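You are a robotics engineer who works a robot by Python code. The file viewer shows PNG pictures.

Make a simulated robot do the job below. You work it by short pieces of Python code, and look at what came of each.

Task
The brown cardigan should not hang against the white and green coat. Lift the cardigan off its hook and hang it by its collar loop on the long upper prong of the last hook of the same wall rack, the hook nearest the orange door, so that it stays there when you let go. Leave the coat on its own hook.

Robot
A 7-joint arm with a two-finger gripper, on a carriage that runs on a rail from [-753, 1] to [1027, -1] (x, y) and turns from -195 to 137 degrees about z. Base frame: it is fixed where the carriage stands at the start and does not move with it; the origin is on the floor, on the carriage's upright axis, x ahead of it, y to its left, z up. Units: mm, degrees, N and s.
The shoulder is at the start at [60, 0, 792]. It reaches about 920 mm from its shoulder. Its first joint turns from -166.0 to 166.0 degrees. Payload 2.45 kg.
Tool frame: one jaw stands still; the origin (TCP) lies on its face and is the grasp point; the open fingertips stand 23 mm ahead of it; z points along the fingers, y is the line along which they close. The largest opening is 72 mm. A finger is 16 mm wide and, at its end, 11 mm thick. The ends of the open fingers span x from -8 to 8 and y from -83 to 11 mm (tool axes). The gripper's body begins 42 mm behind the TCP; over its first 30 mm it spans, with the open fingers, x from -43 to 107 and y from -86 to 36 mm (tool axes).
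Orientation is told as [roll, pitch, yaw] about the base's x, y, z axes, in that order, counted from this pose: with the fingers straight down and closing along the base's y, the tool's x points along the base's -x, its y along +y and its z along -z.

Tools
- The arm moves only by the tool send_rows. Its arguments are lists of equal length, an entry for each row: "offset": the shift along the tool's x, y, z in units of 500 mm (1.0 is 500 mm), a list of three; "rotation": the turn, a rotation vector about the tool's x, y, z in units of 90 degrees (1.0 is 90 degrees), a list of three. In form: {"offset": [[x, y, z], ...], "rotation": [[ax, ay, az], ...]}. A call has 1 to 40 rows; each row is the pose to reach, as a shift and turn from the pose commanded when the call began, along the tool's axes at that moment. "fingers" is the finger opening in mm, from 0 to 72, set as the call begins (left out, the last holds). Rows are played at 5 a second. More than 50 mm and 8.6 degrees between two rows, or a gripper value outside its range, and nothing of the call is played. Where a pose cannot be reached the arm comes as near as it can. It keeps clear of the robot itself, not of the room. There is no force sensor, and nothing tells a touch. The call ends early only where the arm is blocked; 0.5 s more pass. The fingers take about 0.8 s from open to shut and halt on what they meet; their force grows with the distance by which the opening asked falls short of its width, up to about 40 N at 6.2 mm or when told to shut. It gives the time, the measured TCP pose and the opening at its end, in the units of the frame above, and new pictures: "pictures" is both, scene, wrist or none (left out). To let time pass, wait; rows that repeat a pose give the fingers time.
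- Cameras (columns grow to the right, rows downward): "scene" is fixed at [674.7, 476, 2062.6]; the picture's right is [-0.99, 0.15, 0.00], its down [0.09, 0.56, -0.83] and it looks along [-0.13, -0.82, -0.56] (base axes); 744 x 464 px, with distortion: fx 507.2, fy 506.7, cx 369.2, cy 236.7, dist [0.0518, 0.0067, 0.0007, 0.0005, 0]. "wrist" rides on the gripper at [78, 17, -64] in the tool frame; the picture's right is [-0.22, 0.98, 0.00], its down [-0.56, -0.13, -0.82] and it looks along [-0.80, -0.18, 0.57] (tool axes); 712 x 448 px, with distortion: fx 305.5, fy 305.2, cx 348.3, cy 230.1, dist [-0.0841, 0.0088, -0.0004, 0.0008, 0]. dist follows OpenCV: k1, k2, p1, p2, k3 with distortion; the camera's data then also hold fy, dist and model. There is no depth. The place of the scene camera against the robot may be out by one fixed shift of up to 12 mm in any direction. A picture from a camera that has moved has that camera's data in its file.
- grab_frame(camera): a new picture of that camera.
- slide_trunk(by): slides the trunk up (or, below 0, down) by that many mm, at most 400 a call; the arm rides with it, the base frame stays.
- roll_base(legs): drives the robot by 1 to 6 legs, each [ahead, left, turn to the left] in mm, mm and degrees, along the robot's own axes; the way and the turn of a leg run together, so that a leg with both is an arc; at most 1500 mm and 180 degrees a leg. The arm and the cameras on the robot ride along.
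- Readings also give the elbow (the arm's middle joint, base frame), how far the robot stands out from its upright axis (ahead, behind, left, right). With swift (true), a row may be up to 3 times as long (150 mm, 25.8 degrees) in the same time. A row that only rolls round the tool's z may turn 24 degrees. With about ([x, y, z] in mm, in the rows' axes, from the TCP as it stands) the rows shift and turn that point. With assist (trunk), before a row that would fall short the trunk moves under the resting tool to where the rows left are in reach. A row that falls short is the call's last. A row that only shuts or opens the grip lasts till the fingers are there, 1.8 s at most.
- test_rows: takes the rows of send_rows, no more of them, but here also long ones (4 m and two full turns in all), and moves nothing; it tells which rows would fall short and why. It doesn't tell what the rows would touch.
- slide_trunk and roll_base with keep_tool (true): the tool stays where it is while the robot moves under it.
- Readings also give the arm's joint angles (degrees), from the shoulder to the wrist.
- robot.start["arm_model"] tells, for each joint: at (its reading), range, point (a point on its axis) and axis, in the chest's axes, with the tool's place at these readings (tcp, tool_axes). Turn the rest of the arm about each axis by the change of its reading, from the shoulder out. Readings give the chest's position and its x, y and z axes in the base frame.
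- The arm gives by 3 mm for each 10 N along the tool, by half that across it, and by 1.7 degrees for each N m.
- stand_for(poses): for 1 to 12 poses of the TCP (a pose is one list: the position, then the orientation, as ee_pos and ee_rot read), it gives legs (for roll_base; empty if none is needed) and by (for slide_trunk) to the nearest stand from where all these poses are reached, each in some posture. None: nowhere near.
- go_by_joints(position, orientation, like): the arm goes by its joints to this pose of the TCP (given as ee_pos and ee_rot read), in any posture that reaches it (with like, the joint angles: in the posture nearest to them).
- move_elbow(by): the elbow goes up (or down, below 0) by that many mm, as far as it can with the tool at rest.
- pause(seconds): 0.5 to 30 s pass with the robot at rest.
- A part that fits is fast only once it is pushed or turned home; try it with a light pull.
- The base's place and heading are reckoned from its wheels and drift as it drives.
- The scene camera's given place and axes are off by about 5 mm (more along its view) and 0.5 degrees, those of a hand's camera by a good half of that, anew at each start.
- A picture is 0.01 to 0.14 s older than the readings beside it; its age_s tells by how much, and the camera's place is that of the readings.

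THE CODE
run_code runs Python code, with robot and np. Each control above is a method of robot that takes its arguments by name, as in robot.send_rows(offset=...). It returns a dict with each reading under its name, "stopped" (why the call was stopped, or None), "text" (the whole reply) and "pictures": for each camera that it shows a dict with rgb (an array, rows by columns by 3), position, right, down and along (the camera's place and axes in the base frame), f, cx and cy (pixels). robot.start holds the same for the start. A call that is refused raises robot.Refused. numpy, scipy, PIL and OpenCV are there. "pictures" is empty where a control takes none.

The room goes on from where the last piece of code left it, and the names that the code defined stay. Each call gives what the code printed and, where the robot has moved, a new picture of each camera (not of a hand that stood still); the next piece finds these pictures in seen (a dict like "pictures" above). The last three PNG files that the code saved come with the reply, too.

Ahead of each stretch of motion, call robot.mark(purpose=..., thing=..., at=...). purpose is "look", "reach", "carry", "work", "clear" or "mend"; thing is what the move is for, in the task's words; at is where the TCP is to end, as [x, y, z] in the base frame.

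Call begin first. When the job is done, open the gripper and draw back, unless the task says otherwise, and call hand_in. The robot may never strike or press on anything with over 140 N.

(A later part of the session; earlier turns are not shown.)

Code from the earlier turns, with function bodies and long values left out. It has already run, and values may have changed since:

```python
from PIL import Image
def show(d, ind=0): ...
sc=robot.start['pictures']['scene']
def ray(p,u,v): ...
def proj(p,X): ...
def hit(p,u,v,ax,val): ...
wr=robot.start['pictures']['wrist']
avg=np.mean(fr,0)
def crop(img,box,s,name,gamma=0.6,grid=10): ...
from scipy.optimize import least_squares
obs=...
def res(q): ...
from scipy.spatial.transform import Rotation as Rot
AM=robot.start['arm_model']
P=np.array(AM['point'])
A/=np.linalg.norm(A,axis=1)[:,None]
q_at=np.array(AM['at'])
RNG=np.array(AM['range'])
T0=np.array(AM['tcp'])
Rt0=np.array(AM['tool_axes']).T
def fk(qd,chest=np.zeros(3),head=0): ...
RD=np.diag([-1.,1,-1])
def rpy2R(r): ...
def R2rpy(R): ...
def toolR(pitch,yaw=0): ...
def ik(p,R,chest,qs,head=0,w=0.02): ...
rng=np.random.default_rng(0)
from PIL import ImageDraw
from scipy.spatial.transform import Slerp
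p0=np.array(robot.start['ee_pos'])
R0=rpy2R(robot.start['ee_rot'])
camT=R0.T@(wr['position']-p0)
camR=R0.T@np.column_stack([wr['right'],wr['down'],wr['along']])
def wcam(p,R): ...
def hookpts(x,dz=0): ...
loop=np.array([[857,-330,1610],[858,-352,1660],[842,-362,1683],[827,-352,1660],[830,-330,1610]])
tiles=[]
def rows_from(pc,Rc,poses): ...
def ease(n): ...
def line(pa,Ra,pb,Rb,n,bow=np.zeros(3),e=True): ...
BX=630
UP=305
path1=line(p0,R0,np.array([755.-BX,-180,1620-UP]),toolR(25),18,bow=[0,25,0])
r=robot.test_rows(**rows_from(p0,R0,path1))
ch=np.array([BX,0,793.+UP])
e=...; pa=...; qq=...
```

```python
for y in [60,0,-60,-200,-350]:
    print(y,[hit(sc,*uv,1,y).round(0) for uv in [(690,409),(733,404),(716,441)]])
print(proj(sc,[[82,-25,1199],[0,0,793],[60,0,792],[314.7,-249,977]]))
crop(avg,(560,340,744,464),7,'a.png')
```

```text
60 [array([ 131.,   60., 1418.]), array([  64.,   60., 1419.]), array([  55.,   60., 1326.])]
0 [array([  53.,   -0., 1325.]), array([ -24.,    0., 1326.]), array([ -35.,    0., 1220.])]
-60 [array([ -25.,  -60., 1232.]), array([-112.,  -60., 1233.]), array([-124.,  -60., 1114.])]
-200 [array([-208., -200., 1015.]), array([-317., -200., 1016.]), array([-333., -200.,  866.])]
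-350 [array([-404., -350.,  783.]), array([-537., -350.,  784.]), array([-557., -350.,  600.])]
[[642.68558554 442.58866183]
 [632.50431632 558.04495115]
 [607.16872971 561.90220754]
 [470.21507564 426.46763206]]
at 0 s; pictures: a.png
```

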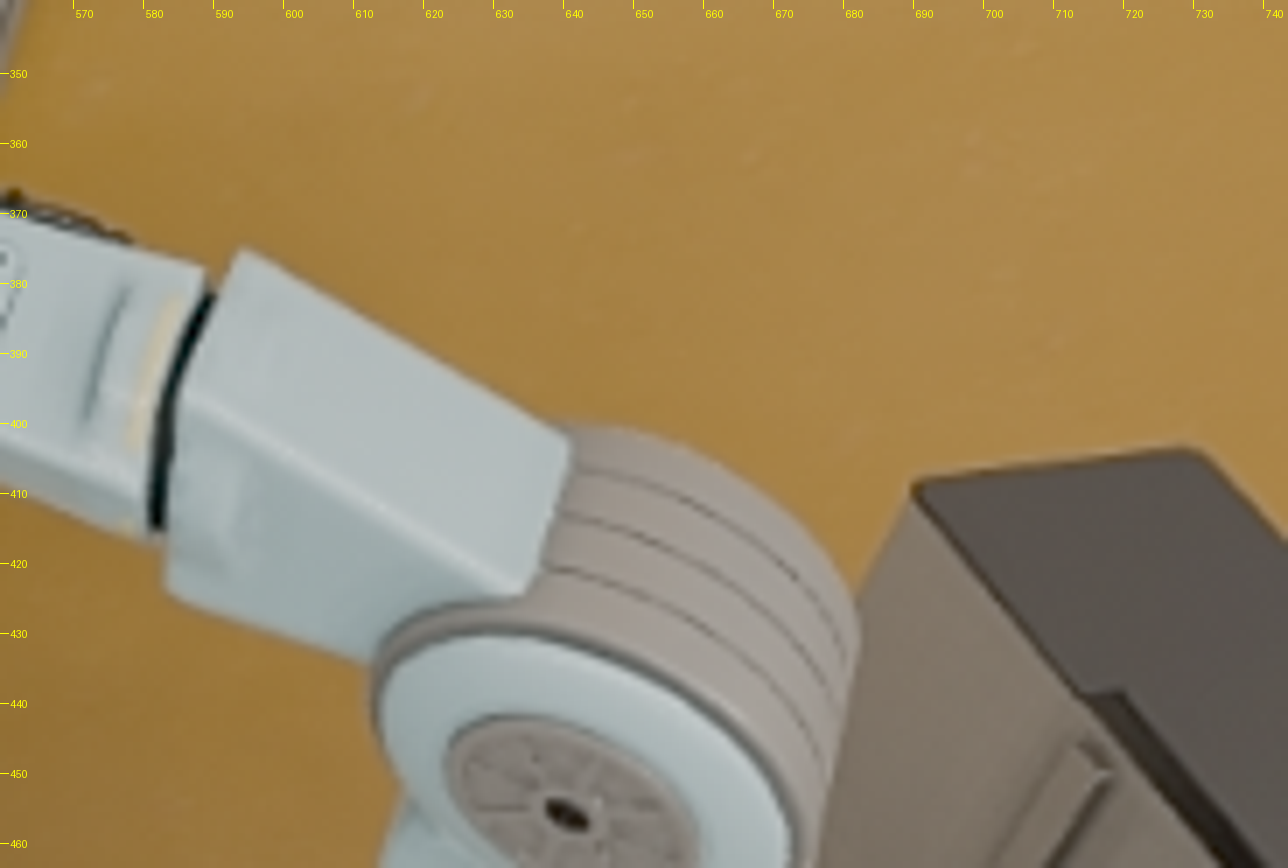

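```python
BX=600;UP=305
path1=line(p0,R0,np.array([755.-BX,-180,1620-UP]),toolR(25),17,bow=[10,25,0])
rows=rows_from(p0,R0,path1)
t=robot.test_rows(**rows); print(t['text'])
if 'every row' in t['text']:
    robot.mark(purpose='reach',thing='brown cardigan',at=[755,-180,1620])
    r=robot.send_rows(**rows,pictures='both'); print(r['text'])
```

```text
every row is in reach
time: 1.6
ee_pos: [291.1, -220.3, 1051.5]
ee_rot: [-3.6, -8.0, -13.7]
finger_gap: 71.6
joint angles: [17.2, -10.9, -21.2, 101.0, -33.1, 96.3, -53.2]
elbow: [16.6, -0.9, 1199.6]
joints allow a turn about the tool's z of: [230.0, -150.0]
trunk travel left (down, up): [-275.0, 315.0]
robot x, y, heading: [-5.4, -2.9, -0.2]
stands out: [1238.0, 963.0, 227.0, 304.0]
chest position: [-0.9, 0.4, 793.2]
chest axes: [[1.0, 0.0, 0.0004], [0.0, 1.0, -0.0007], [-0.0004, 0.0007, 1.0]]
stopped in row 6: the arm was blocked; the commanded pose is now the measured one
at 2 s; pictures: scene, wrist
```

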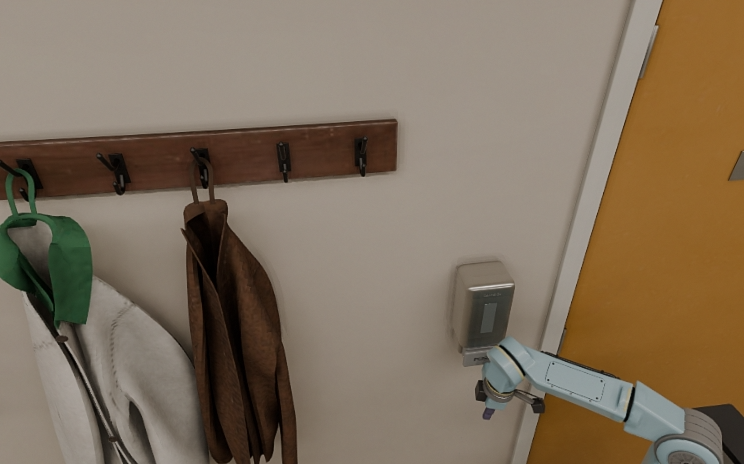

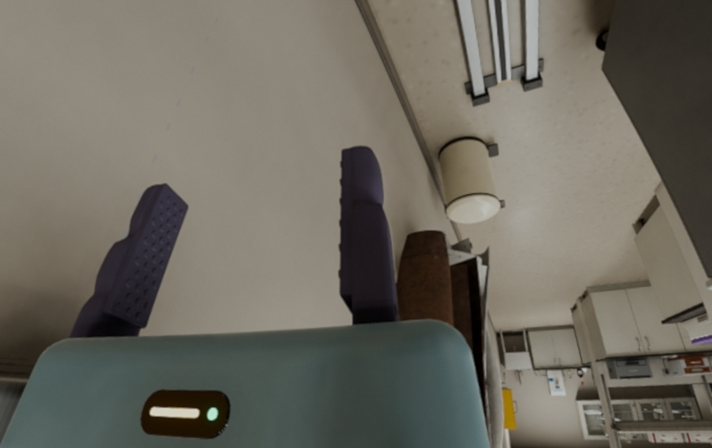

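```python
crop(seen['scene']['rgb'].astype(float),(430,240,744,464),4,'a.png',grid=20)
qn=np.array(r['joint angles']); pc=np.array(r['ee_pos']); Rc=rpy2R(r['ee_rot'])
ch=np.array([0,0,793.])
print(fk(qn,ch)[0],fk(qn,ch)[2][[3,5]])
qq=q_at.copy()
for i,(p,R) in enumerate(path1[:7]):
    qq,e=ik(p,R,ch,qq); print(i+1,p.round(0),qq.round(1),fk(qq,ch)[2][3].round(0))
print()
tgt=np.array([320.,-175,1335])
path2=line(pc,Rc,tgt,toolR(28),16,bow=[105,20,0])
qq=qn.copy()
for i,(p,R) in enumerate(path2):
    qq,e=ik(p,R,ch,qq); 
    f=p+R@np.array([0,-83,23]); 
    print(i+1,p.round(0),qq.round(0),'elbow',fk(qq,ch)[2][3].round(0),'finger',f.round(0))
print(robot.test_rows(**rows_from(pc,Rc,path2))['text'])
```

```text
[ 292.36144327 -219.93236091 1052.42687781] [[ 1.60829625e+01 -9.04981459e-01  1.19830004e+03]
 [ 2.70266516e+02 -2.02802346e+02  1.23186200e+03]]
1 [ 311. -243. 1011.] [ 17.8  -3.6 -24.6 101.3 -30.4  95.2 -68.1] [  64.  -18. 1200.]
2 [ 305. -237. 1025.] [ 17.6  -6.4 -23.1 101.7 -31.6  94.2 -62.3] [  46.  -11. 1200.]
3 [ 299. -229. 1041.] [ 17.7  -9.5 -20.9 101.9 -33.2  93.2 -55.6] [  25.   -3. 1199.]
4 [ 291. -221. 1060.] [ 18.4 -12.7 -18.2 101.9 -35.3  92.4 -48.3] [   5.    6. 1197.]
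5 [ 282. -213. 1080.] [ 19.5 -15.8 -15.  101.6 -37.8  91.9 -40.9] [ -14.   16. 1194.]
6 [ 272. -205. 1101.] [ 21.2 -18.6 -11.6 100.9 -40.6  91.6 -33.7] [ -30.   27. 1190.]
7 [ 262. -198. 1123.] [ 23.4 -21.1  -8.   99.9 -43.6  91.7 -26.8] [ -43.   39. 1185.]

1 [ 307. -216. 1062.] [ 17. -10. -19.  99. -33.  96. -48.] elbow [ 2.100e+01 -1.000e+00  1.199e+03] finger [ 286. -298. 1046.]
2 [ 326. -210. 1075.] [ 16.  -9. -17.  97. -35.  95. -42.] elbow [  28.   -2. 1199.] finger [ 301. -292. 1062.]
3 [ 346. -204. 1091.] [ 16.  -8. -14.  93. -36.  95. -35.] elbow [  36.   -3. 1200.] finger [ 316. -284. 1080.]
4 [ 365. -198. 1109.] [ 15.  -7. -12.  90. -39.  95. -27.] elbow [  45.   -4. 1200.] finger [ 330. -276. 1100.]
5 [ 382. -192. 1129.] [ 14.  -6.  -9.  86. -43.  95. -19.] elbow [  55.   -5. 1201.] finger [ 341. -267. 1122.]
6 [ 396. -187. 1150.] [ 13.  -5.  -6.  82. -49.  97. -12.] elbow [  64.   -5. 1201.] finger [ 349. -258. 1145.]
7 [ 406. -182. 1171.] [ 12.  -3.  -4.  78. -55.  99.  -6.] elbow [  74.   -6. 1200.] finger [ 352. -249. 1168.]
8 [ 411. -178. 1193.] [ 11.  -2.  -2.  74. -61. 103.  -0.] elbow [  82.   -6. 1200.] finger [ 351. -240. 1191.]
9 [ 410. -175. 1215.] [ 10.  -1.  -1.  70. -69. 106.   4.] elbow [  88.   -6. 1200.] finger [ 345. -231. 1213.]
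10 [ 405. -173. 1237.] [  9.  -1.   1.  67. -76. 110.   7.] elbow [  92.   -5. 1199.] finger [ 335. -223. 1235.]
11 [ 395. -171. 1258.] [  9.  -1.   2.  64. -84. 115.   9.] elbow [  94.   -4. 1199.] finger [ 322. -216. 1255.]
12 [ 382. -171. 1277.] [  8.  -1.   2.  62. -91. 119.  10.] elbow [  93.   -3. 1199.] finger [ 305. -210. 1273.]
13 [ 366. -172. 1295.] [  8.  -1.   3.  60. -97. 122.  11.] elbow [  91.   -2. 1199.] finger [ 287. -205. 1289.]
14 [ 350. -173. 1311.] [   8.   -2.    4.   59. -103.  125.   10.] elbow [ 8.7e+01 -1.0e+00  1.2e+03] finger [ 269. -201. 1303.]
15 [ 334. -174. 1325.] [   8.   -2.    4.   58. -108.  128.   10.] elbow [  83.   -0. 1200.] finger [ 252. -197. 1315.]
16 [ 320. -175. 1335.] [   8.   -3.    5.   57. -111.  130.   10.] elbow [  79.    0. 1200.] finger [ 237. -195. 1324.]
every row is in reach
at 6 s; pictures: scene, wrist, a.png
```

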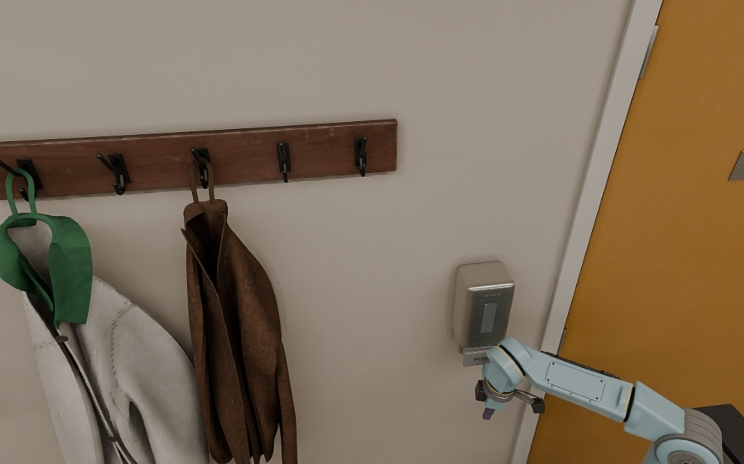

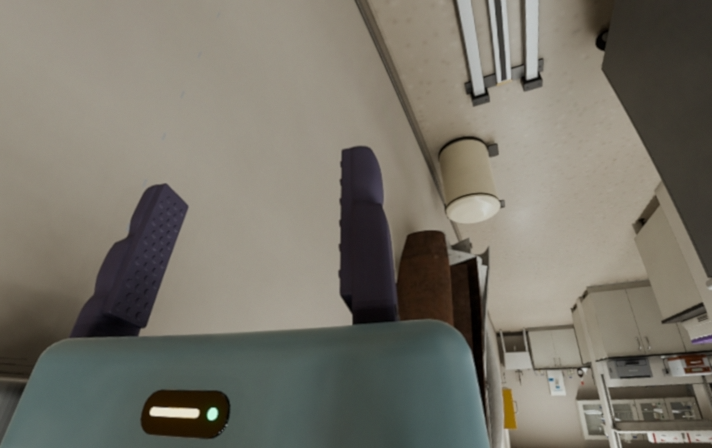

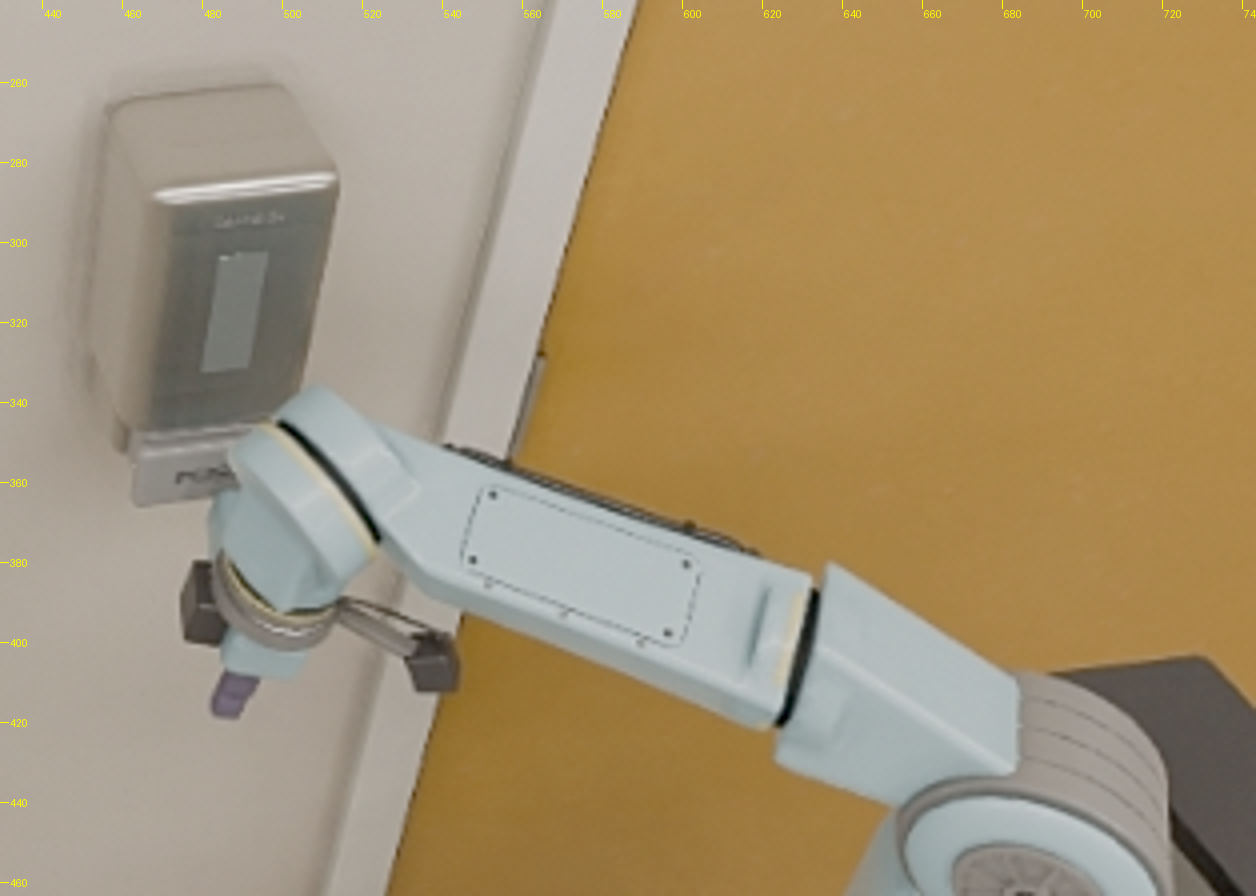

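```python
path2=line(pc,Rc,tgt,toolR(28),15,bow=[115,15,0])
rows=rows_from(pc,Rc,path2)
robot.mark(purpose='reach',thing='brown cardigan',at=[900,-175,1640])
r=robot.send_rows(**rows,pictures='none'); print(r['text'])
if r['stopped'] is None and abs(r['ee_pos'][1]+175)<5:
    r=robot.slide_trunk(by=305); print(r['text'])
```

```text
time: 9.8
ee_pos: [322.8, -174.5, 1333.5]
ee_rot: [-0.5, -61.9, -89.6]
finger_gap: 72.1
joint angles: [5.7, -2.2, 2.4, 56.5, -112.3, 130.5, 8.9]
elbow: [83.2, -0.2, 1199.8]
joints allow a turn about the tool's z of: [160.0, -180.0]
trunk travel left (down, up): [-275.0, 315.0]
robot x, y, heading: [-5.3, -2.9, -0.2]
stands out: [1237.0, 963.0, 227.0, 218.0]
chest position: [-0.3, -0.1, 792.9]
chest axes: [[1.0, 0.0, -0.0003], [0.0, 1.0, 0.0], [0.0003, 0.0, 1.0]]
time: 13.8
ee_pos: [321.8, -173.9, 1637.9]
ee_rot: [-0.6, -61.9, -89.4]
finger_gap: 72.1
joint angles: [3.9, -2.0, 0.8, 55.8, -113.0, 131.0, 8.1]
elbow: [84.2, -2.7, 1502.0]
trunk travel left (down, up): [-580.0, 10.0]
robot x, y, heading: [-5.3, -2.9, -0.2]
stands out: [1237.0, 963.0, 227.0, 219.0]
chest position: [-0.2, -0.9, 1094.1]
chest axes: [[1.0, 0.0, -0.0002], [0.0, 1.0, 0.0], [0.0002, 0.0, 1.0]]
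at 14 s; pictures: scene, wrist
```

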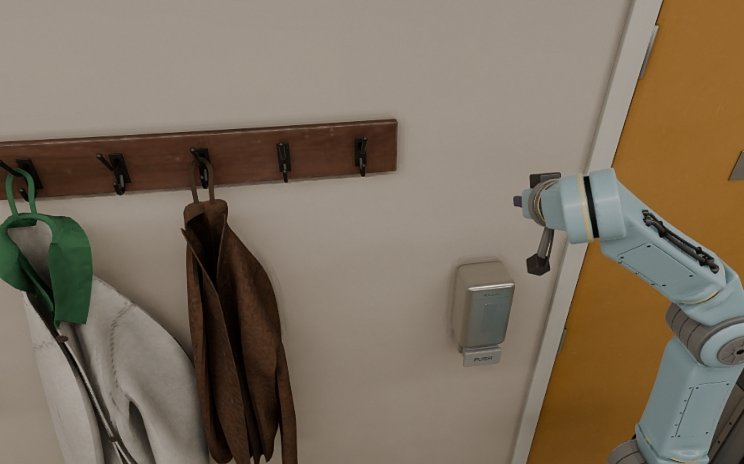

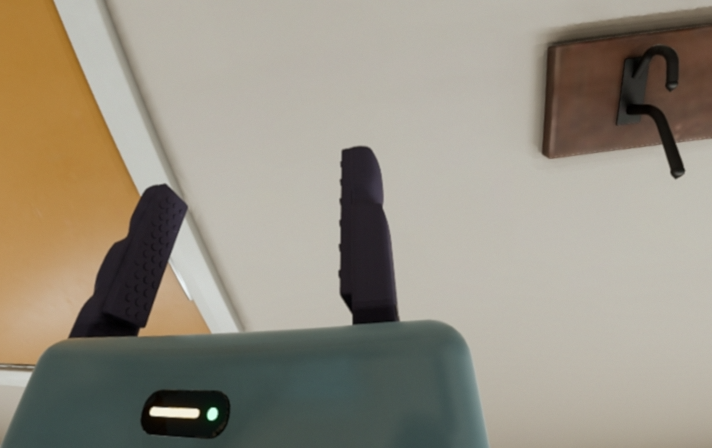

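```python
W1=seen['wrist'];S1=seen['scene']
crop(S1['rgb'].astype(float),(580,260,744,464),5,'a.png',grid=20)
crop(W1['rgb'].astype(float),(530,10,712,190),6,'b.png')
def tri(*views):
    Ms=[];bs=[]
    for p,uv in views:
        o,d=ray(p,*uv);M=np.eye(3)-np.outer(d,d);Ms.append(M);bs.append(M@o)
    X=np.linalg.lstsq(np.vstack(Ms),np.hstack(bs),rcond=None)[0]
    return X,[round(float(np.linalg.norm(M@X-b)),1) for M,b in zip(Ms,bs)]
print(tri((W1,(677.5,171)),(sc,obs['tip'][5])))
print(tri((W1,(672,86)),(sc,obs['ltip'][5])))
print(tri((W1,(633,109)),(sc,obs['root'][5])))
```

```text
(array([ 562.49730278, -328.71437152, 1708.40396006]), [5.4, 5.4])
(array([ 561.66217355, -352.03478639, 1644.88571104]), [6.1, 6.1])
(array([ 562.12723243, -392.87478048, 1667.61180488]), [5.9, 5.9])
at 14 s; pictures: a.png, b.png
```

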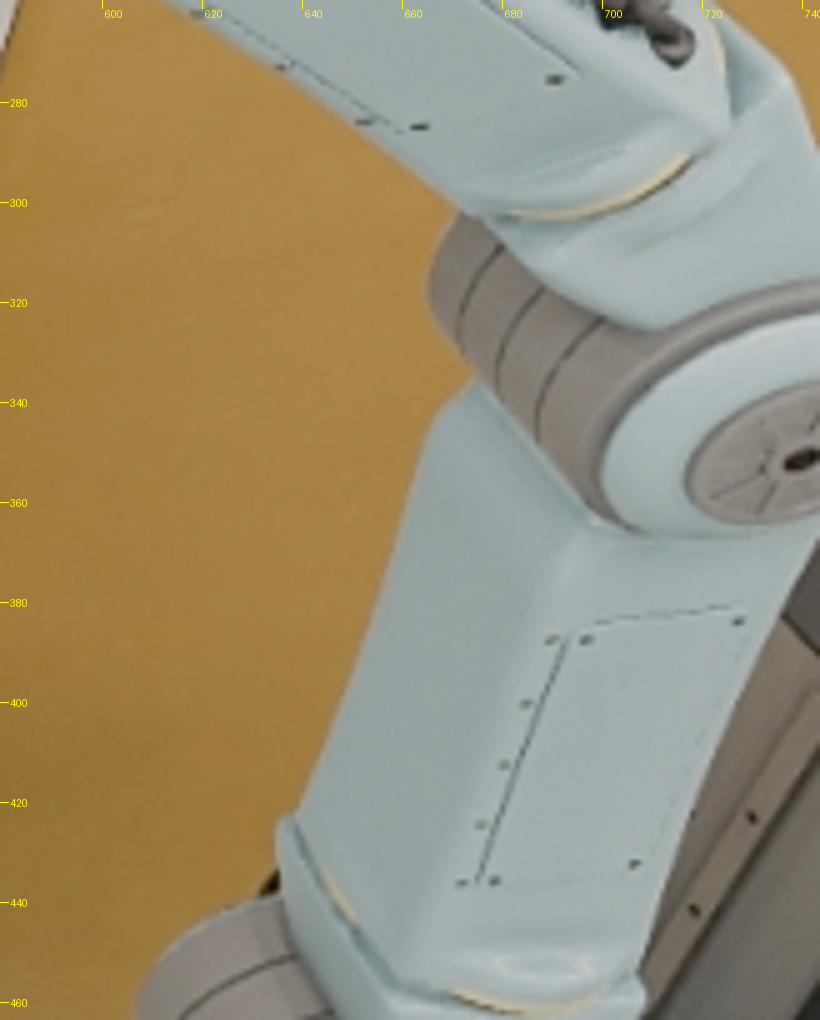

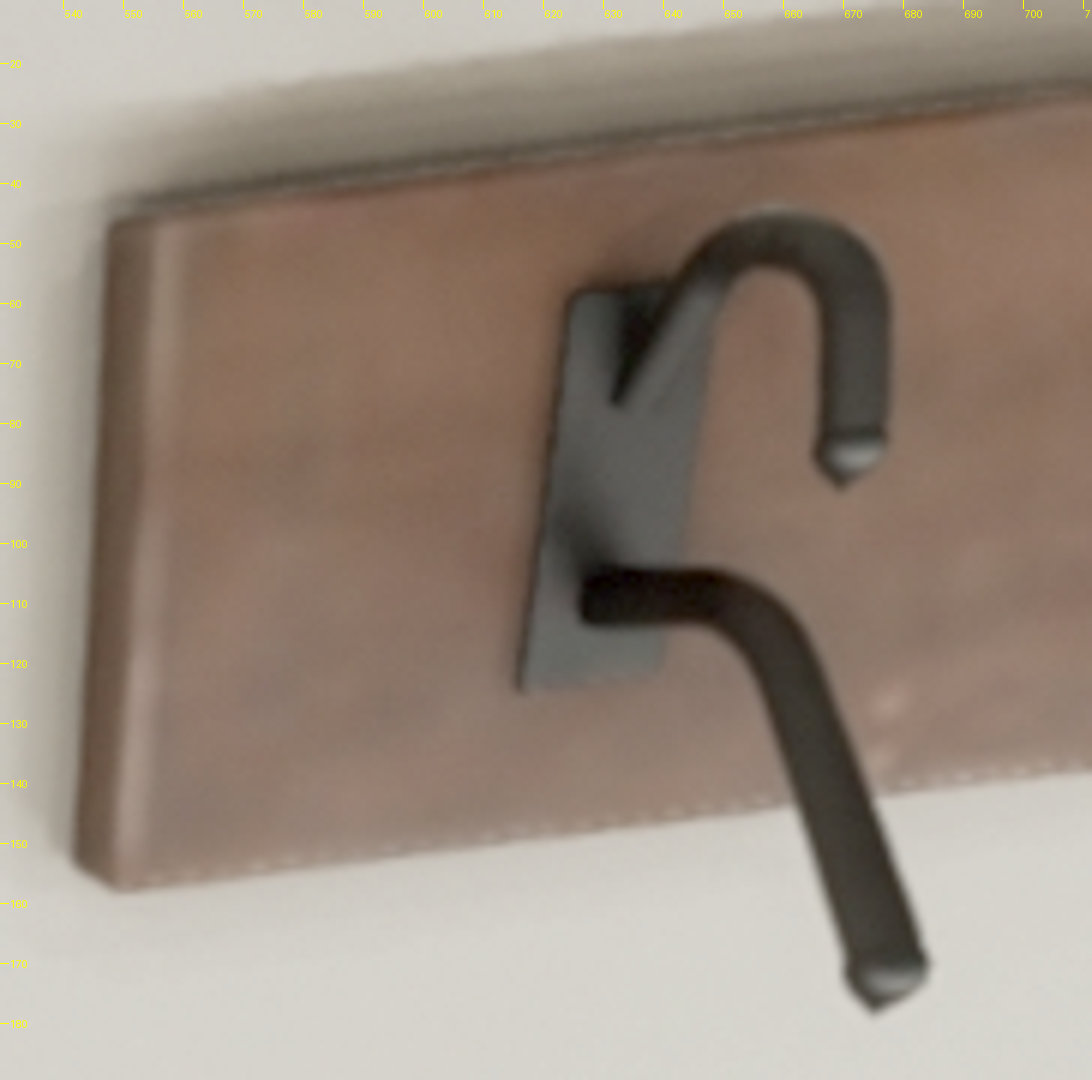

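```python
print([hit(S1,736,383,0,x).round(0) for x in (-50,-60,-72)])
robot.mark(purpose='reach',thing='brown cardigan',at=[910,-174,1638])
r=robot.roll_base(legs=[[588,0,0]]); print(r['text'])
```

```text
[array([ -50.,  -31., 1337.]), array([ -60.,  -38., 1327.]), array([ -72.,  -47., 1315.])]
time: 17.5
ee_pos: [913.9, -172.5, 1639.5]
ee_rot: [-0.6, -62.0, -89.1]
finger_gap: 72.1
joint angles: [3.9, -2.0, 0.8, 55.6, -113.0, 131.1, 8.0]
elbow: [671.5, -1.4, 1502.4]
trunk travel left (down, up): [-577.0, 13.0]
robot x, y, heading: [593.8, 3.1, 0.6]
stands out: [649.0, 1553.0, 227.0, 218.0]
chest position: [589.4, -0.6, 1094.2]
chest axes: [[1.0, 0.0093, -0.0001], [-0.0093, 1.0, -0.0001], [0.0001, 0.0001, 1.0]]
at 17 s; pictures: scene, wrist
```

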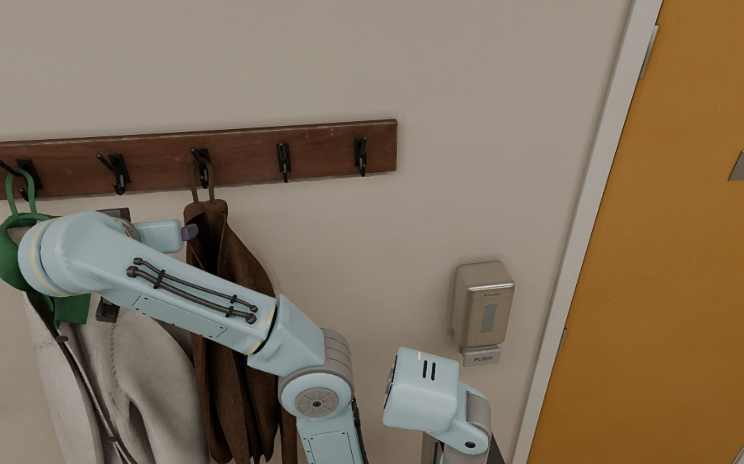

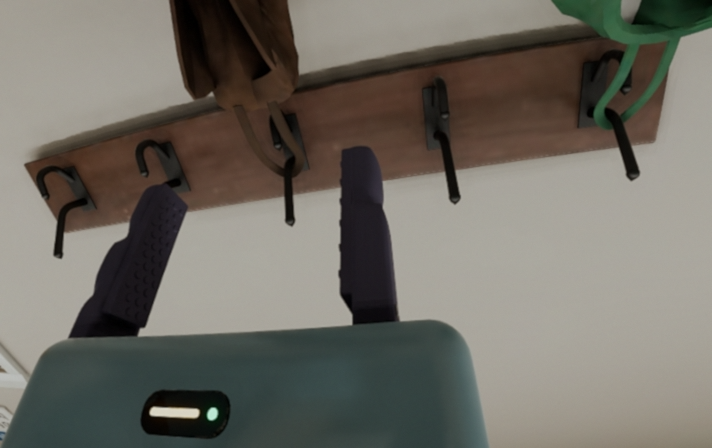

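```python
S2=seen['scene']
fr=[robot.grab_frame(camera='wrist')['pictures']['wrist'] for i in range(5)]
W2=dict(fr[0]);W2['rgb']=np.mean([f['rgb'].astype(float) for f in fr],0)
print(W2['position'],seen['wrist']['position'])
crop(W2['rgb'],(160,0,340,235),6,'a.png',gamma=0.5)
crop(W2['rgb'],(15,125,200,270),7,'b.png',gamma=0.5)
crop(W2['rgb'],(400,0,712,220),5,'c.png',gamma=0.5)
print([hit(S2,*uv,1,y).round(0) for uv in [(385,400),(398,348)] for y in (-50,0,50,100)])
```

```text
[ 927.8  -78.3 1598.9] [ 927.8  -78.3 1598.9]
[array([ 568.,  -50., 1376.]), array([ 578.,    0., 1441.]), array([ 588.,   50., 1506.]), array([ 599.,  100., 1571.]), array([ 550.,  -50., 1492.]), array([ 562.,    0., 1547.]), array([ 574.,   50., 1601.]), array([ 586.,  100., 1655.])]
at 17 s; pictures: a.png, b.png, c.png
```

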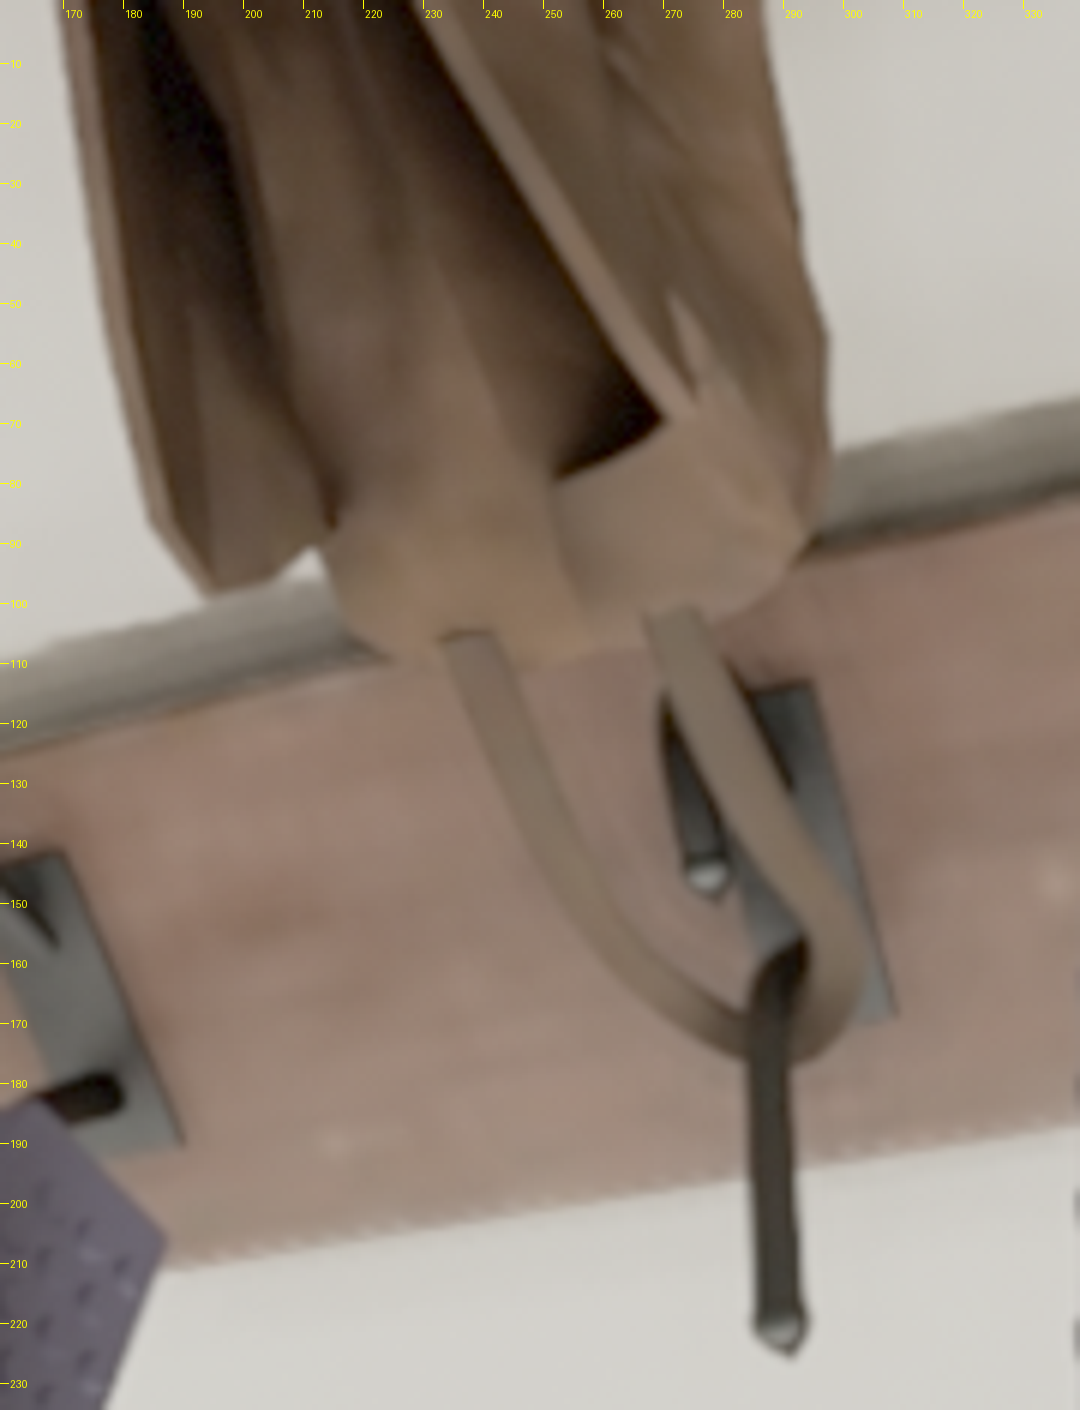

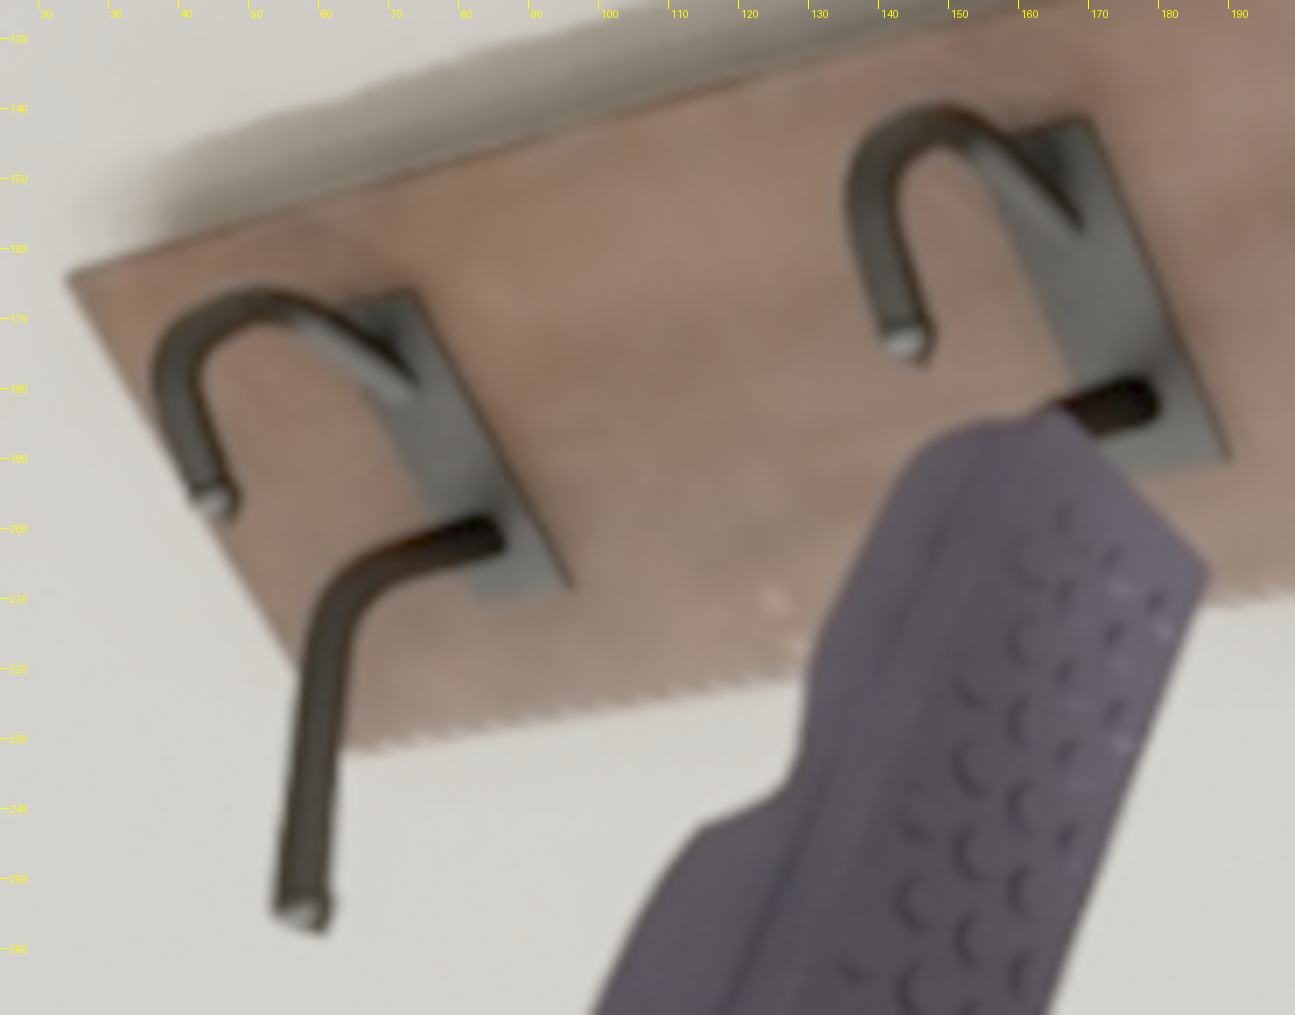

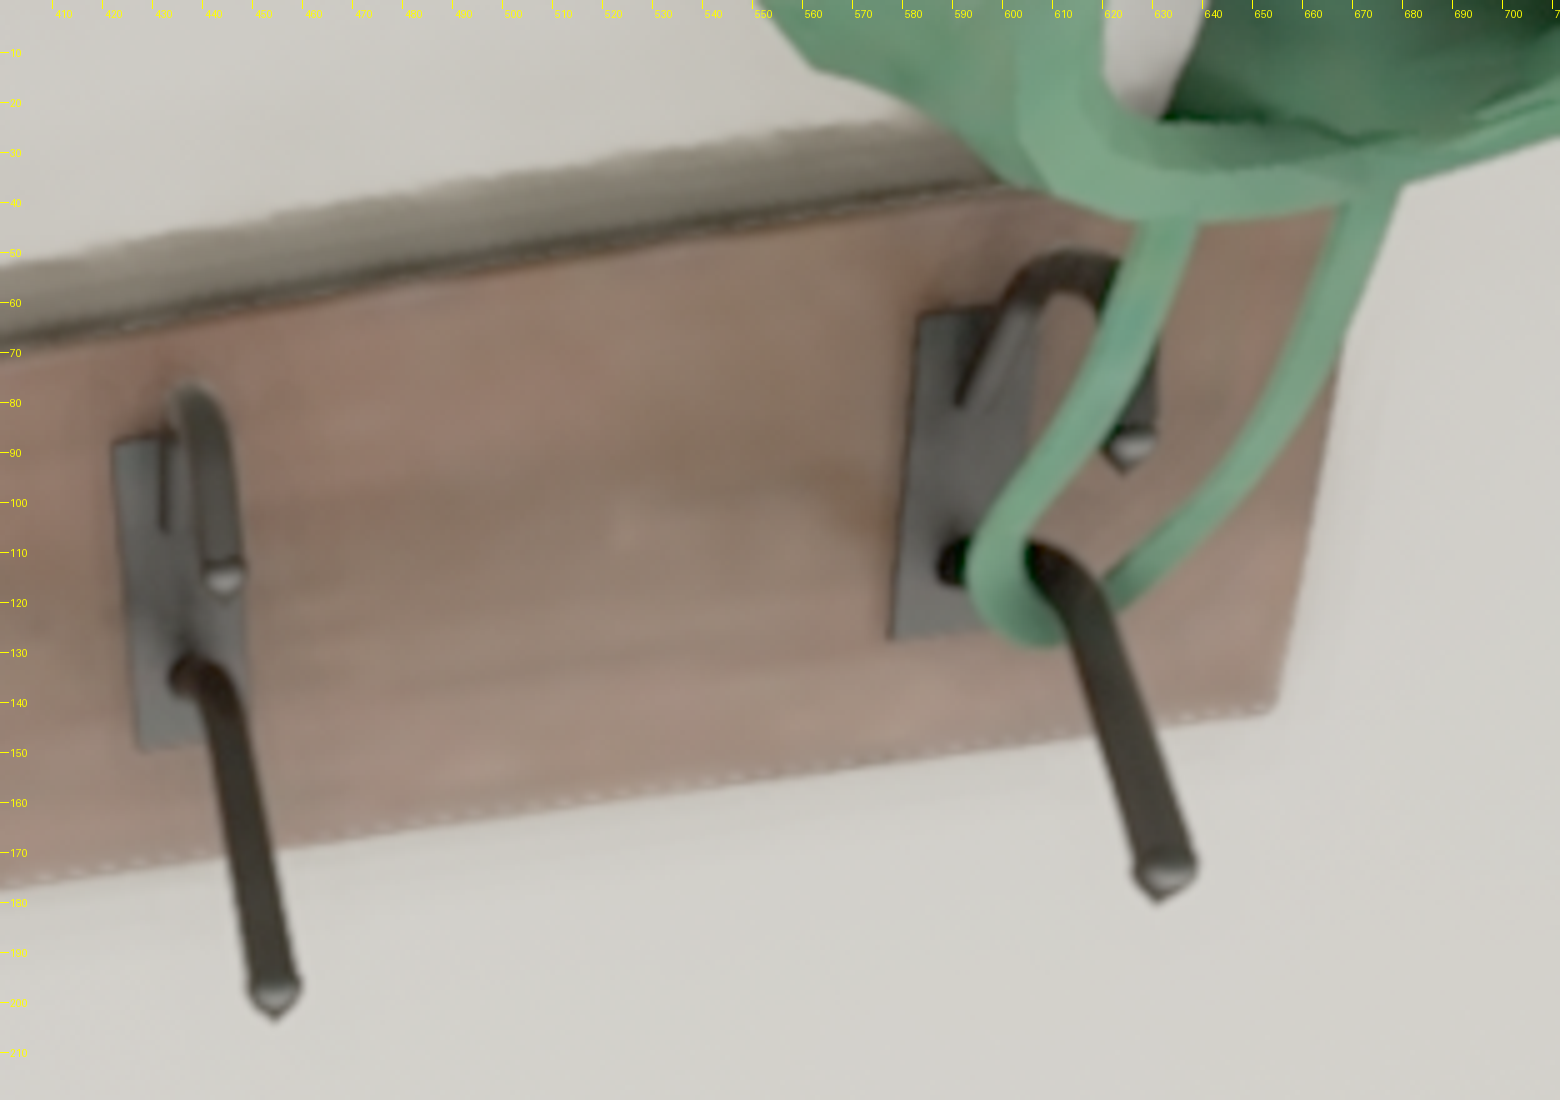

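```python
obsW2={'tip':{1:(632.5,174),2:(454.3,197.6),3:(289.7,220.7),5:(57.8,254.2)},
'ltip':{1:(625.3,88.7),2:(444.2,114.8),3:(277.3,145.3),4:(143.9,173),5:(45,195.7)},
'root':{1:(591,112.5),2:(436.8,134.7),4:(177.3,181.5),5:(84,200.7)},
'plateTR':{2:(426.8,149.7),1:(577.2,127.5)},   # top corner, -x side
'plateTL':{3:(309,169),4:(190.3,190.5),5:(96.3,209)},  # top corner, +x side
'plateBL':{3:(294.6,112.6),4:(169.8,141.2),5:(73.5,165.8)},
'plateBR':{2:(421.8,87.4),1:(583,61.8)}}
obsW1={'tip':{5:(677.3,171.3)},'ltip':{5:(671.3,84.8)},'root':{5:(630,108.8)},'plateTR':{5:(615.8,124.8)},'plateBR':{5:(624,58)}}
obsS={'tip':obs['tip'],'ltip':obs['ltip'],'root':obs['root'],'plateBR':obs['plateBR']}
pn=['tip','ltip','root','plateTR','plateTL','plateBL','plateBR']
def adj(c,d):
    c2=dict(c);R=Rot.from_rotvec(np.radians(d[3:6])).as_matrix()
    c2['position']=np.array(c['position'])+d[:3]
    for k in('right','down','along'): c2[k]=R@np.array(c[k])
    return c2
def hp(q,n,k):
    x5,s,dy,dz,w=q[:5]; i=pn.index(n); y,z=q[5+2*i:7+2*i]
    x=x5+(5-k)*s+{'plateTR':-w,'plateBR':-w,'plateTL':w,'plateBL':w}.get(n,0)
    return np.array([x,y+dy*(x-843)/141,z+dz*(x-843)/141])
NB=5+2*len(pn)
def res(q):
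    dS,d1,d2=q[NB:NB+6],q[NB+6:NB+12],q[NB+12:NB+18]
    r=[]
    for c,o,w in[(adj(sc,dS),obsS,2.5),(adj(adj(W1,d1),d2),obsW1,1.5),(adj(W2,d2),obsW2,1.5)]:
        for n in o:
            for k,uv in o[n].items(): r+=list((proj(c,hp(q,n,k))[0]-uv)*w*(0.5 if n=='root' else 1))
    r+=list(dS[:3]/9)+list(dS[3:]/0.5)+list(d1[:3]/np.array([4,2,1]))+list(d1[3:]/np.array([.1,.1,.5]))+list(d2[:3]/0.5)+list(d2[3:]/0.3)
    r+=[q[2]/1.5,q[3]/0.1]
    return r
q0=np.r_[560,141,0,0,11,-325,1705,-350,1642,-390,1665,-390,1678,-390,1678,-390,1622,-390,1622,np.zeros(18)]
S=least_squares(res,q0);qB=S.x
print(np.abs(S.fun).max(),qB[:5].round(2)); 
for n in pn: print(n,hp(qB,n,3).round(1),hp(qB,n,5).round(1))
print(qB[NB:].reshape(3,6).round(2))
scA=adj(sc,qB[NB:NB+6]);W2A=adj(W2,qB[NB+12:NB+18])
for n,a,b in [('legbot +x',(196,202.7),(271.8,101.5)),('legbot -x',(212,202.5),(237.3,105)),('top',(200,159),(287,172)),
  ('patch corner',(204.5,211.5),(251.5,79.5)),('patch end',(186.5,222.5),(270,70)),('flap +x',(180.5,228),(273,65)),('flap -x',(224,213),(185,86)),('flap -x b',(224,213),(194,98))]:
    print(n,tri((scA,a),(W2A,b)))
```

```text
1.3450775794327912 [ 5.5317e+02  1.4031e+02 -1.4000e-01 -3.0000e-02  1.0520e+01]
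tip [ 833.8 -314.  1699. ] [ 553.2 -313.7 1699.1]
ltip [ 833.8 -336.9 1637. ] [ 553.2 -336.7 1637.1]
root [ 833.8 -377.  1659.4] [ 553.2 -376.7 1659.5]
plateTR [ 823.3 -378.9 1672.7] [ 542.6 -378.6 1672.8]
plateTL [ 844.3 -378.5 1672.8] [ 563.7 -378.2 1672.9]
plateBL [ 844.3 -378.5 1616.5] [ 563.7 -378.2 1616.6]
plateBR [ 823.3 -379.2 1616. ] [ 542.6 -378.9 1616. ]
[[-8.810e+00  1.710e+00 -1.211e+01  4.000e-01 -4.600e-01 -1.300e-01]
 [-7.300e-01 -2.200e-01 -4.700e-01  4.000e-02  1.000e-02  9.000e-02]
 [ 3.000e-02 -1.000e-02  4.000e-02 -0.000e+00 -1.400e-01  1.000e-01]]
legbot +x (array([ 847.31750836, -313.02207812, 1601.29708298]), [0.2, 0.2])
legbot -x (array([ 820.70413231, -312.75367526, 1598.71906863]), [0.5, 0.5])
top (array([ 831.80040916, -348.95682724, 1664.84959774]), [0.6, 0.6])
patch corner (array([ 836.76451738, -312.10647065, 1583.29214256]), [0.5, 0.5])
patch end (array([ 862.45982238, -281.02275907, 1582.86262578]), [0.1, 0.1])
flap +x (array([ 869.93148802, -266.16976382, 1582.09140726]), [0.2, 0.2])
flap -x (array([ 799.16916556, -293.65792722, 1582.37628646]), [5.2, 5.2])
flap -x b (array([ 800.68196003, -291.85003978, 1587.86414224]), [0.8, 0.8])
at 17 s; pictures: none, as the robot has not moved
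```

```python
def dense(pl,n=200):
    pl=np.array(pl,float);s=np.r_[0,np.cumsum(np.linalg.norm(np.diff(pl,axis=0),axis=1))];t=np.linspace(0,s[-1],n)
    return np.column_stack([np.interp(t,s,pl[:,0]),np.interp(t,s,pl[:,1])])
Ls=[(196,203),(195.6,201.2),(193.9,193.4),(192.6,185.6),(191.7,177.8),(191.4,171.2),(192.3,165.6),(195.1,160.6)]
Rs=[(212,203),(211.9,201.2),(211.3,192.3),(210.7,183.4),(210.5,175.6),(210.1,169.5),(207.8,163.9),(203.9,159.8)]
Lw=[(271.5,102.8),(277,116.2),(283.7,129.5),(291.2,142.8),(297.8,154.5),(298.7,163.7)]
Rw=[(237.5,106.2),(242,119.5),(247.8,132.8),(255.3,147),(264.5,159.5),(274.5,167.8)]
for s_,w_ in[(Ls,Lw),(Rs,Rw)]:
    for uv in w_:
        c=[tri((scA,a),(W2A,uv)) for a in dense(s_,80)]
        b=min(c,key=lambda x:x[1][0]); print(uv,b[0].round(1),b[1][0])
    print()
# coat loop for comparison
for n,a,b in [('coat legbot -x',(33,213),(633,44)),('coat legbot +x',(14.5,214),(673,39)),('coat top',(17,170),(608,124))]:
    print(n,tri((scA,a),(W2A,b)))
```

```text
(271.5, 102.8) [ 847.2 -312.2 1602.2] 0.1
(277, 116.2) [ 847.6 -315.  1612.4] 0.1
(283.7, 129.5) [ 848.3 -321.1 1623.7] 0.1
(291.2, 142.8) [ 848.8 -329.5 1636.2] 0.1
(297.8, 154.5) [ 848.5 -340.  1648.6] 0.0
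(298.7, 163.7) [ 842.3 -355.4 1660. ] 0.2

(237.5, 106.2) [ 820.9 -311.1 1599.2] 0.0
(242, 119.5) [ 820.  -313.5 1609.2] 0.1
(247.8, 132.8) [ 819.3 -318.1 1620.1] 0.2
(255.3, 147) [ 818.4 -326.1 1633.3] 0.0
(264.5, 159.5) [ 817.7 -338.9 1647.4] 0.1
(274.5, 167.8) [ 821.7 -346.2 1658. ] 0.0

coat legbot -x (array([1099.77275557, -314.39266629, 1605.07344645]), [0.3, 0.3])
coat legbot +x (array([1127.12939916, -314.82928495, 1605.22813487]), [0.3, 0.3])
coat top (array([1113.4384357 , -350.16149304, 1665.95941377]), [0.3, 0.3])
at 17 s; pictures: none, as the robot has not moved
```

```python
def cur(r): return np.array(r['ee_pos']),rpy2R(r['ee_rot'])
pc,Rc=cur(r)
pre=np.array([857.,-270,1645])
path=line(pc,Rc,pre,toolR(25),7)
rows=rows_from(pc,Rc,path)
qq=np.array(r['joint angles']);ch=np.array(r['chest position'])
for p,R in path+line(pre,toolR(25),np.array([852,-313,1625.]),toolR(25),3)+line(np.array([852,-313,1625.]),toolR(25),np.array([852,-230,1700.]),toolR(25),4):
    qq,e=ik(p,R,ch,qq,head=0.53); print(p.round(0),qq.round(0),(fk(qq,ch,0.53)[2][3]-ch).round(0),round(e,1))
robot.mark(purpose='reach',thing='brown cardigan',at=[853,-313,1625])
r=robot.send_rows(**rows,fingers=58,pictures='both'); print(r['text'])
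```

```text
[ 908. -182. 1640.] [   5.   -2.   -1.   56. -111.  128.    9.] [ 81.  -1. 407.] 0.0
[ 900. -196. 1641.] [   5.   -3.   -3.   57. -107.  124.   11.] [ 73.  -2. 407.] 0.0
[ 891. -213. 1642.] [   6.   -5.   -5.   58. -103.  120.   12.] [ 66.  -4. 408.] 0.0
[ 880. -230. 1643.] [   7.   -5.   -8.   59. -100.  116.   13.] [ 59.  -5. 408.] 0.0
[ 871. -246. 1644.] [  7.  -6. -11.  60. -97. 111.  14.] [ 53.  -6. 408.] 0.0
[ 863. -260. 1644.] [  8.  -7. -13.  61. -94. 108.  15.] [ 49.  -7. 407.] 0.0
[ 857. -270. 1645.] [  8.  -7. -15.  61. -92. 106.  15.] [ 47.  -8. 407.] 0.0
[ 856. -283. 1639.] [  8.  -7. -17.  62. -89. 103.  16.] [ 45.  -9. 407.] 0.0
[ 853. -300. 1631.] [  8.  -7. -20.  64. -86.  98.  18.] [ 44. -10. 407.] 0.0
[ 852. -313. 1625.] [  9.  -7. -22.  65. -84.  95.  19.] [ 44. -12. 407.] 0.0
[ 852. -296. 1640.] [  8.  -6. -20.  61. -86. 100.  16.] [ 49. -11. 407.] 0.0
[ 852. -272. 1662.] [  8.  -5. -16.  55. -91. 108.  10.] [ 60. -10. 408.] 0.0
[ 852. -247. 1685.] [  7.  -2. -14.  46. -98. 116.   2.] [ 79. -11. 407.] 0.0
[ 852. -230. 1700.] [   6.    0.  -13.   39. -103.  123.   -5.] [ 98. -11. 406.] 0.0
time: 19.2
ee_pos: [855.8, -271.5, 1643.5]
ee_rot: [-0.2, -65.0, -89.8]
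finger_gap: 58.1
joint angles: [8.8, -7.1, -14.2, 61.2, -91.5, 105.5, 14.7]
elbow: [633.7, -6.3, 1500.6]
joints allow a turn about the tool's z of: [150.0, -180.0]
trunk travel left (down, up): [-577.0, 13.0]
robot x, y, heading: [594.1, 3.0, 0.6]
stands out: [649.0, 1554.0, 227.0, 297.0]
chest position: [589.5, -0.8, 1094.2]
chest axes: [[1.0, 0.0093, 0.0001], [-0.0093, 1.0, 0.0], [-0.0001, 0.0, 1.0]]
at 19 s; pictures: scene, wrist
```

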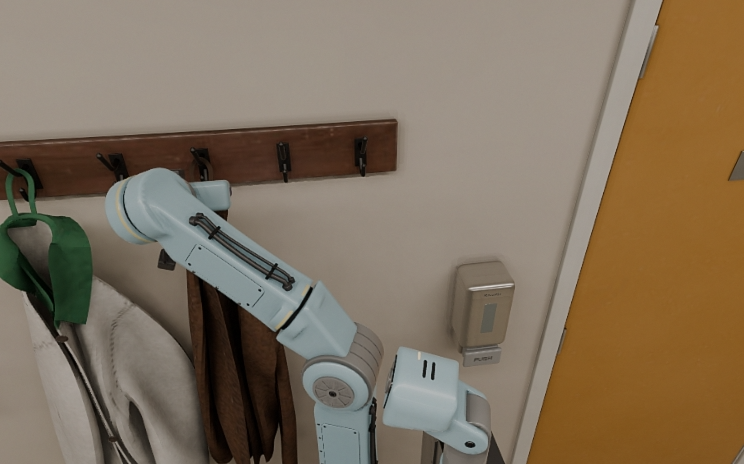

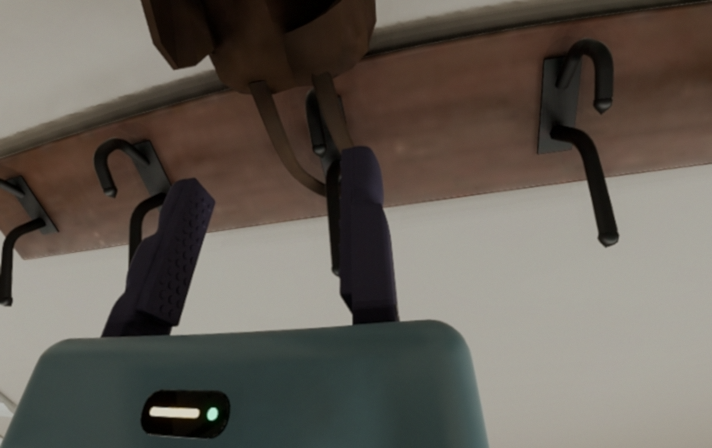

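```python
def wavg(n=4):
    fr=[robot.grab_frame(camera='wrist')['pictures']['wrist'] for i in range(n)]
    W=dict(fr[-1]);W['rgb']=np.mean([f['rgb'].astype(float) for f in fr],0);return W
W3=wavg()
def overlay(W,box,s,pts,name,gamma=0.5,col=(0,255,0)):
    I=crop(W['rgb'],box,s,None,gamma=gamma);D=ImageDraw.Draw(I)
    for uv in proj(W,pts):
        x,y=(uv[0]-box[0]+.5)*s,(uv[1]-box[1]+.5)*s; D.ellipse([x-3,y-3,x+3,y+3],fill=col)
    I.save(name)
LP=np.array([[847.3,-313,1601.3],[847.6,-315,1612.4],[848.3,-321.1,1623.7],[848.8,-329.5,1636.2],[848.5,-340,1648.6],[831.8,-349,1664.8],[821.7,-346.2,1658],[817.7,-338.9,1647.4],[818.4,-326.1,1633.3],[819.3,-318.1,1620.1],[820,-313.5,1609.2],[820.7,-312.8,1598.7]])
HP=np.array([hp(qB,n,k) for n in('tip','ltip','root') for k in range(2,6)])
W3A=adj(W3,qB[NB+12:NB+18])
overlay(W3A,(130,0,400,300),4,np.vstack([LP,HP]),'a.png')
overlay(W3A,(500,20,680,270),4,HP,'b.png')
overlay(W3A,(0,120,180,320),5,HP,'c.png')
```

```text
at 19 s; pictures: a.png, b.png, c.png
```

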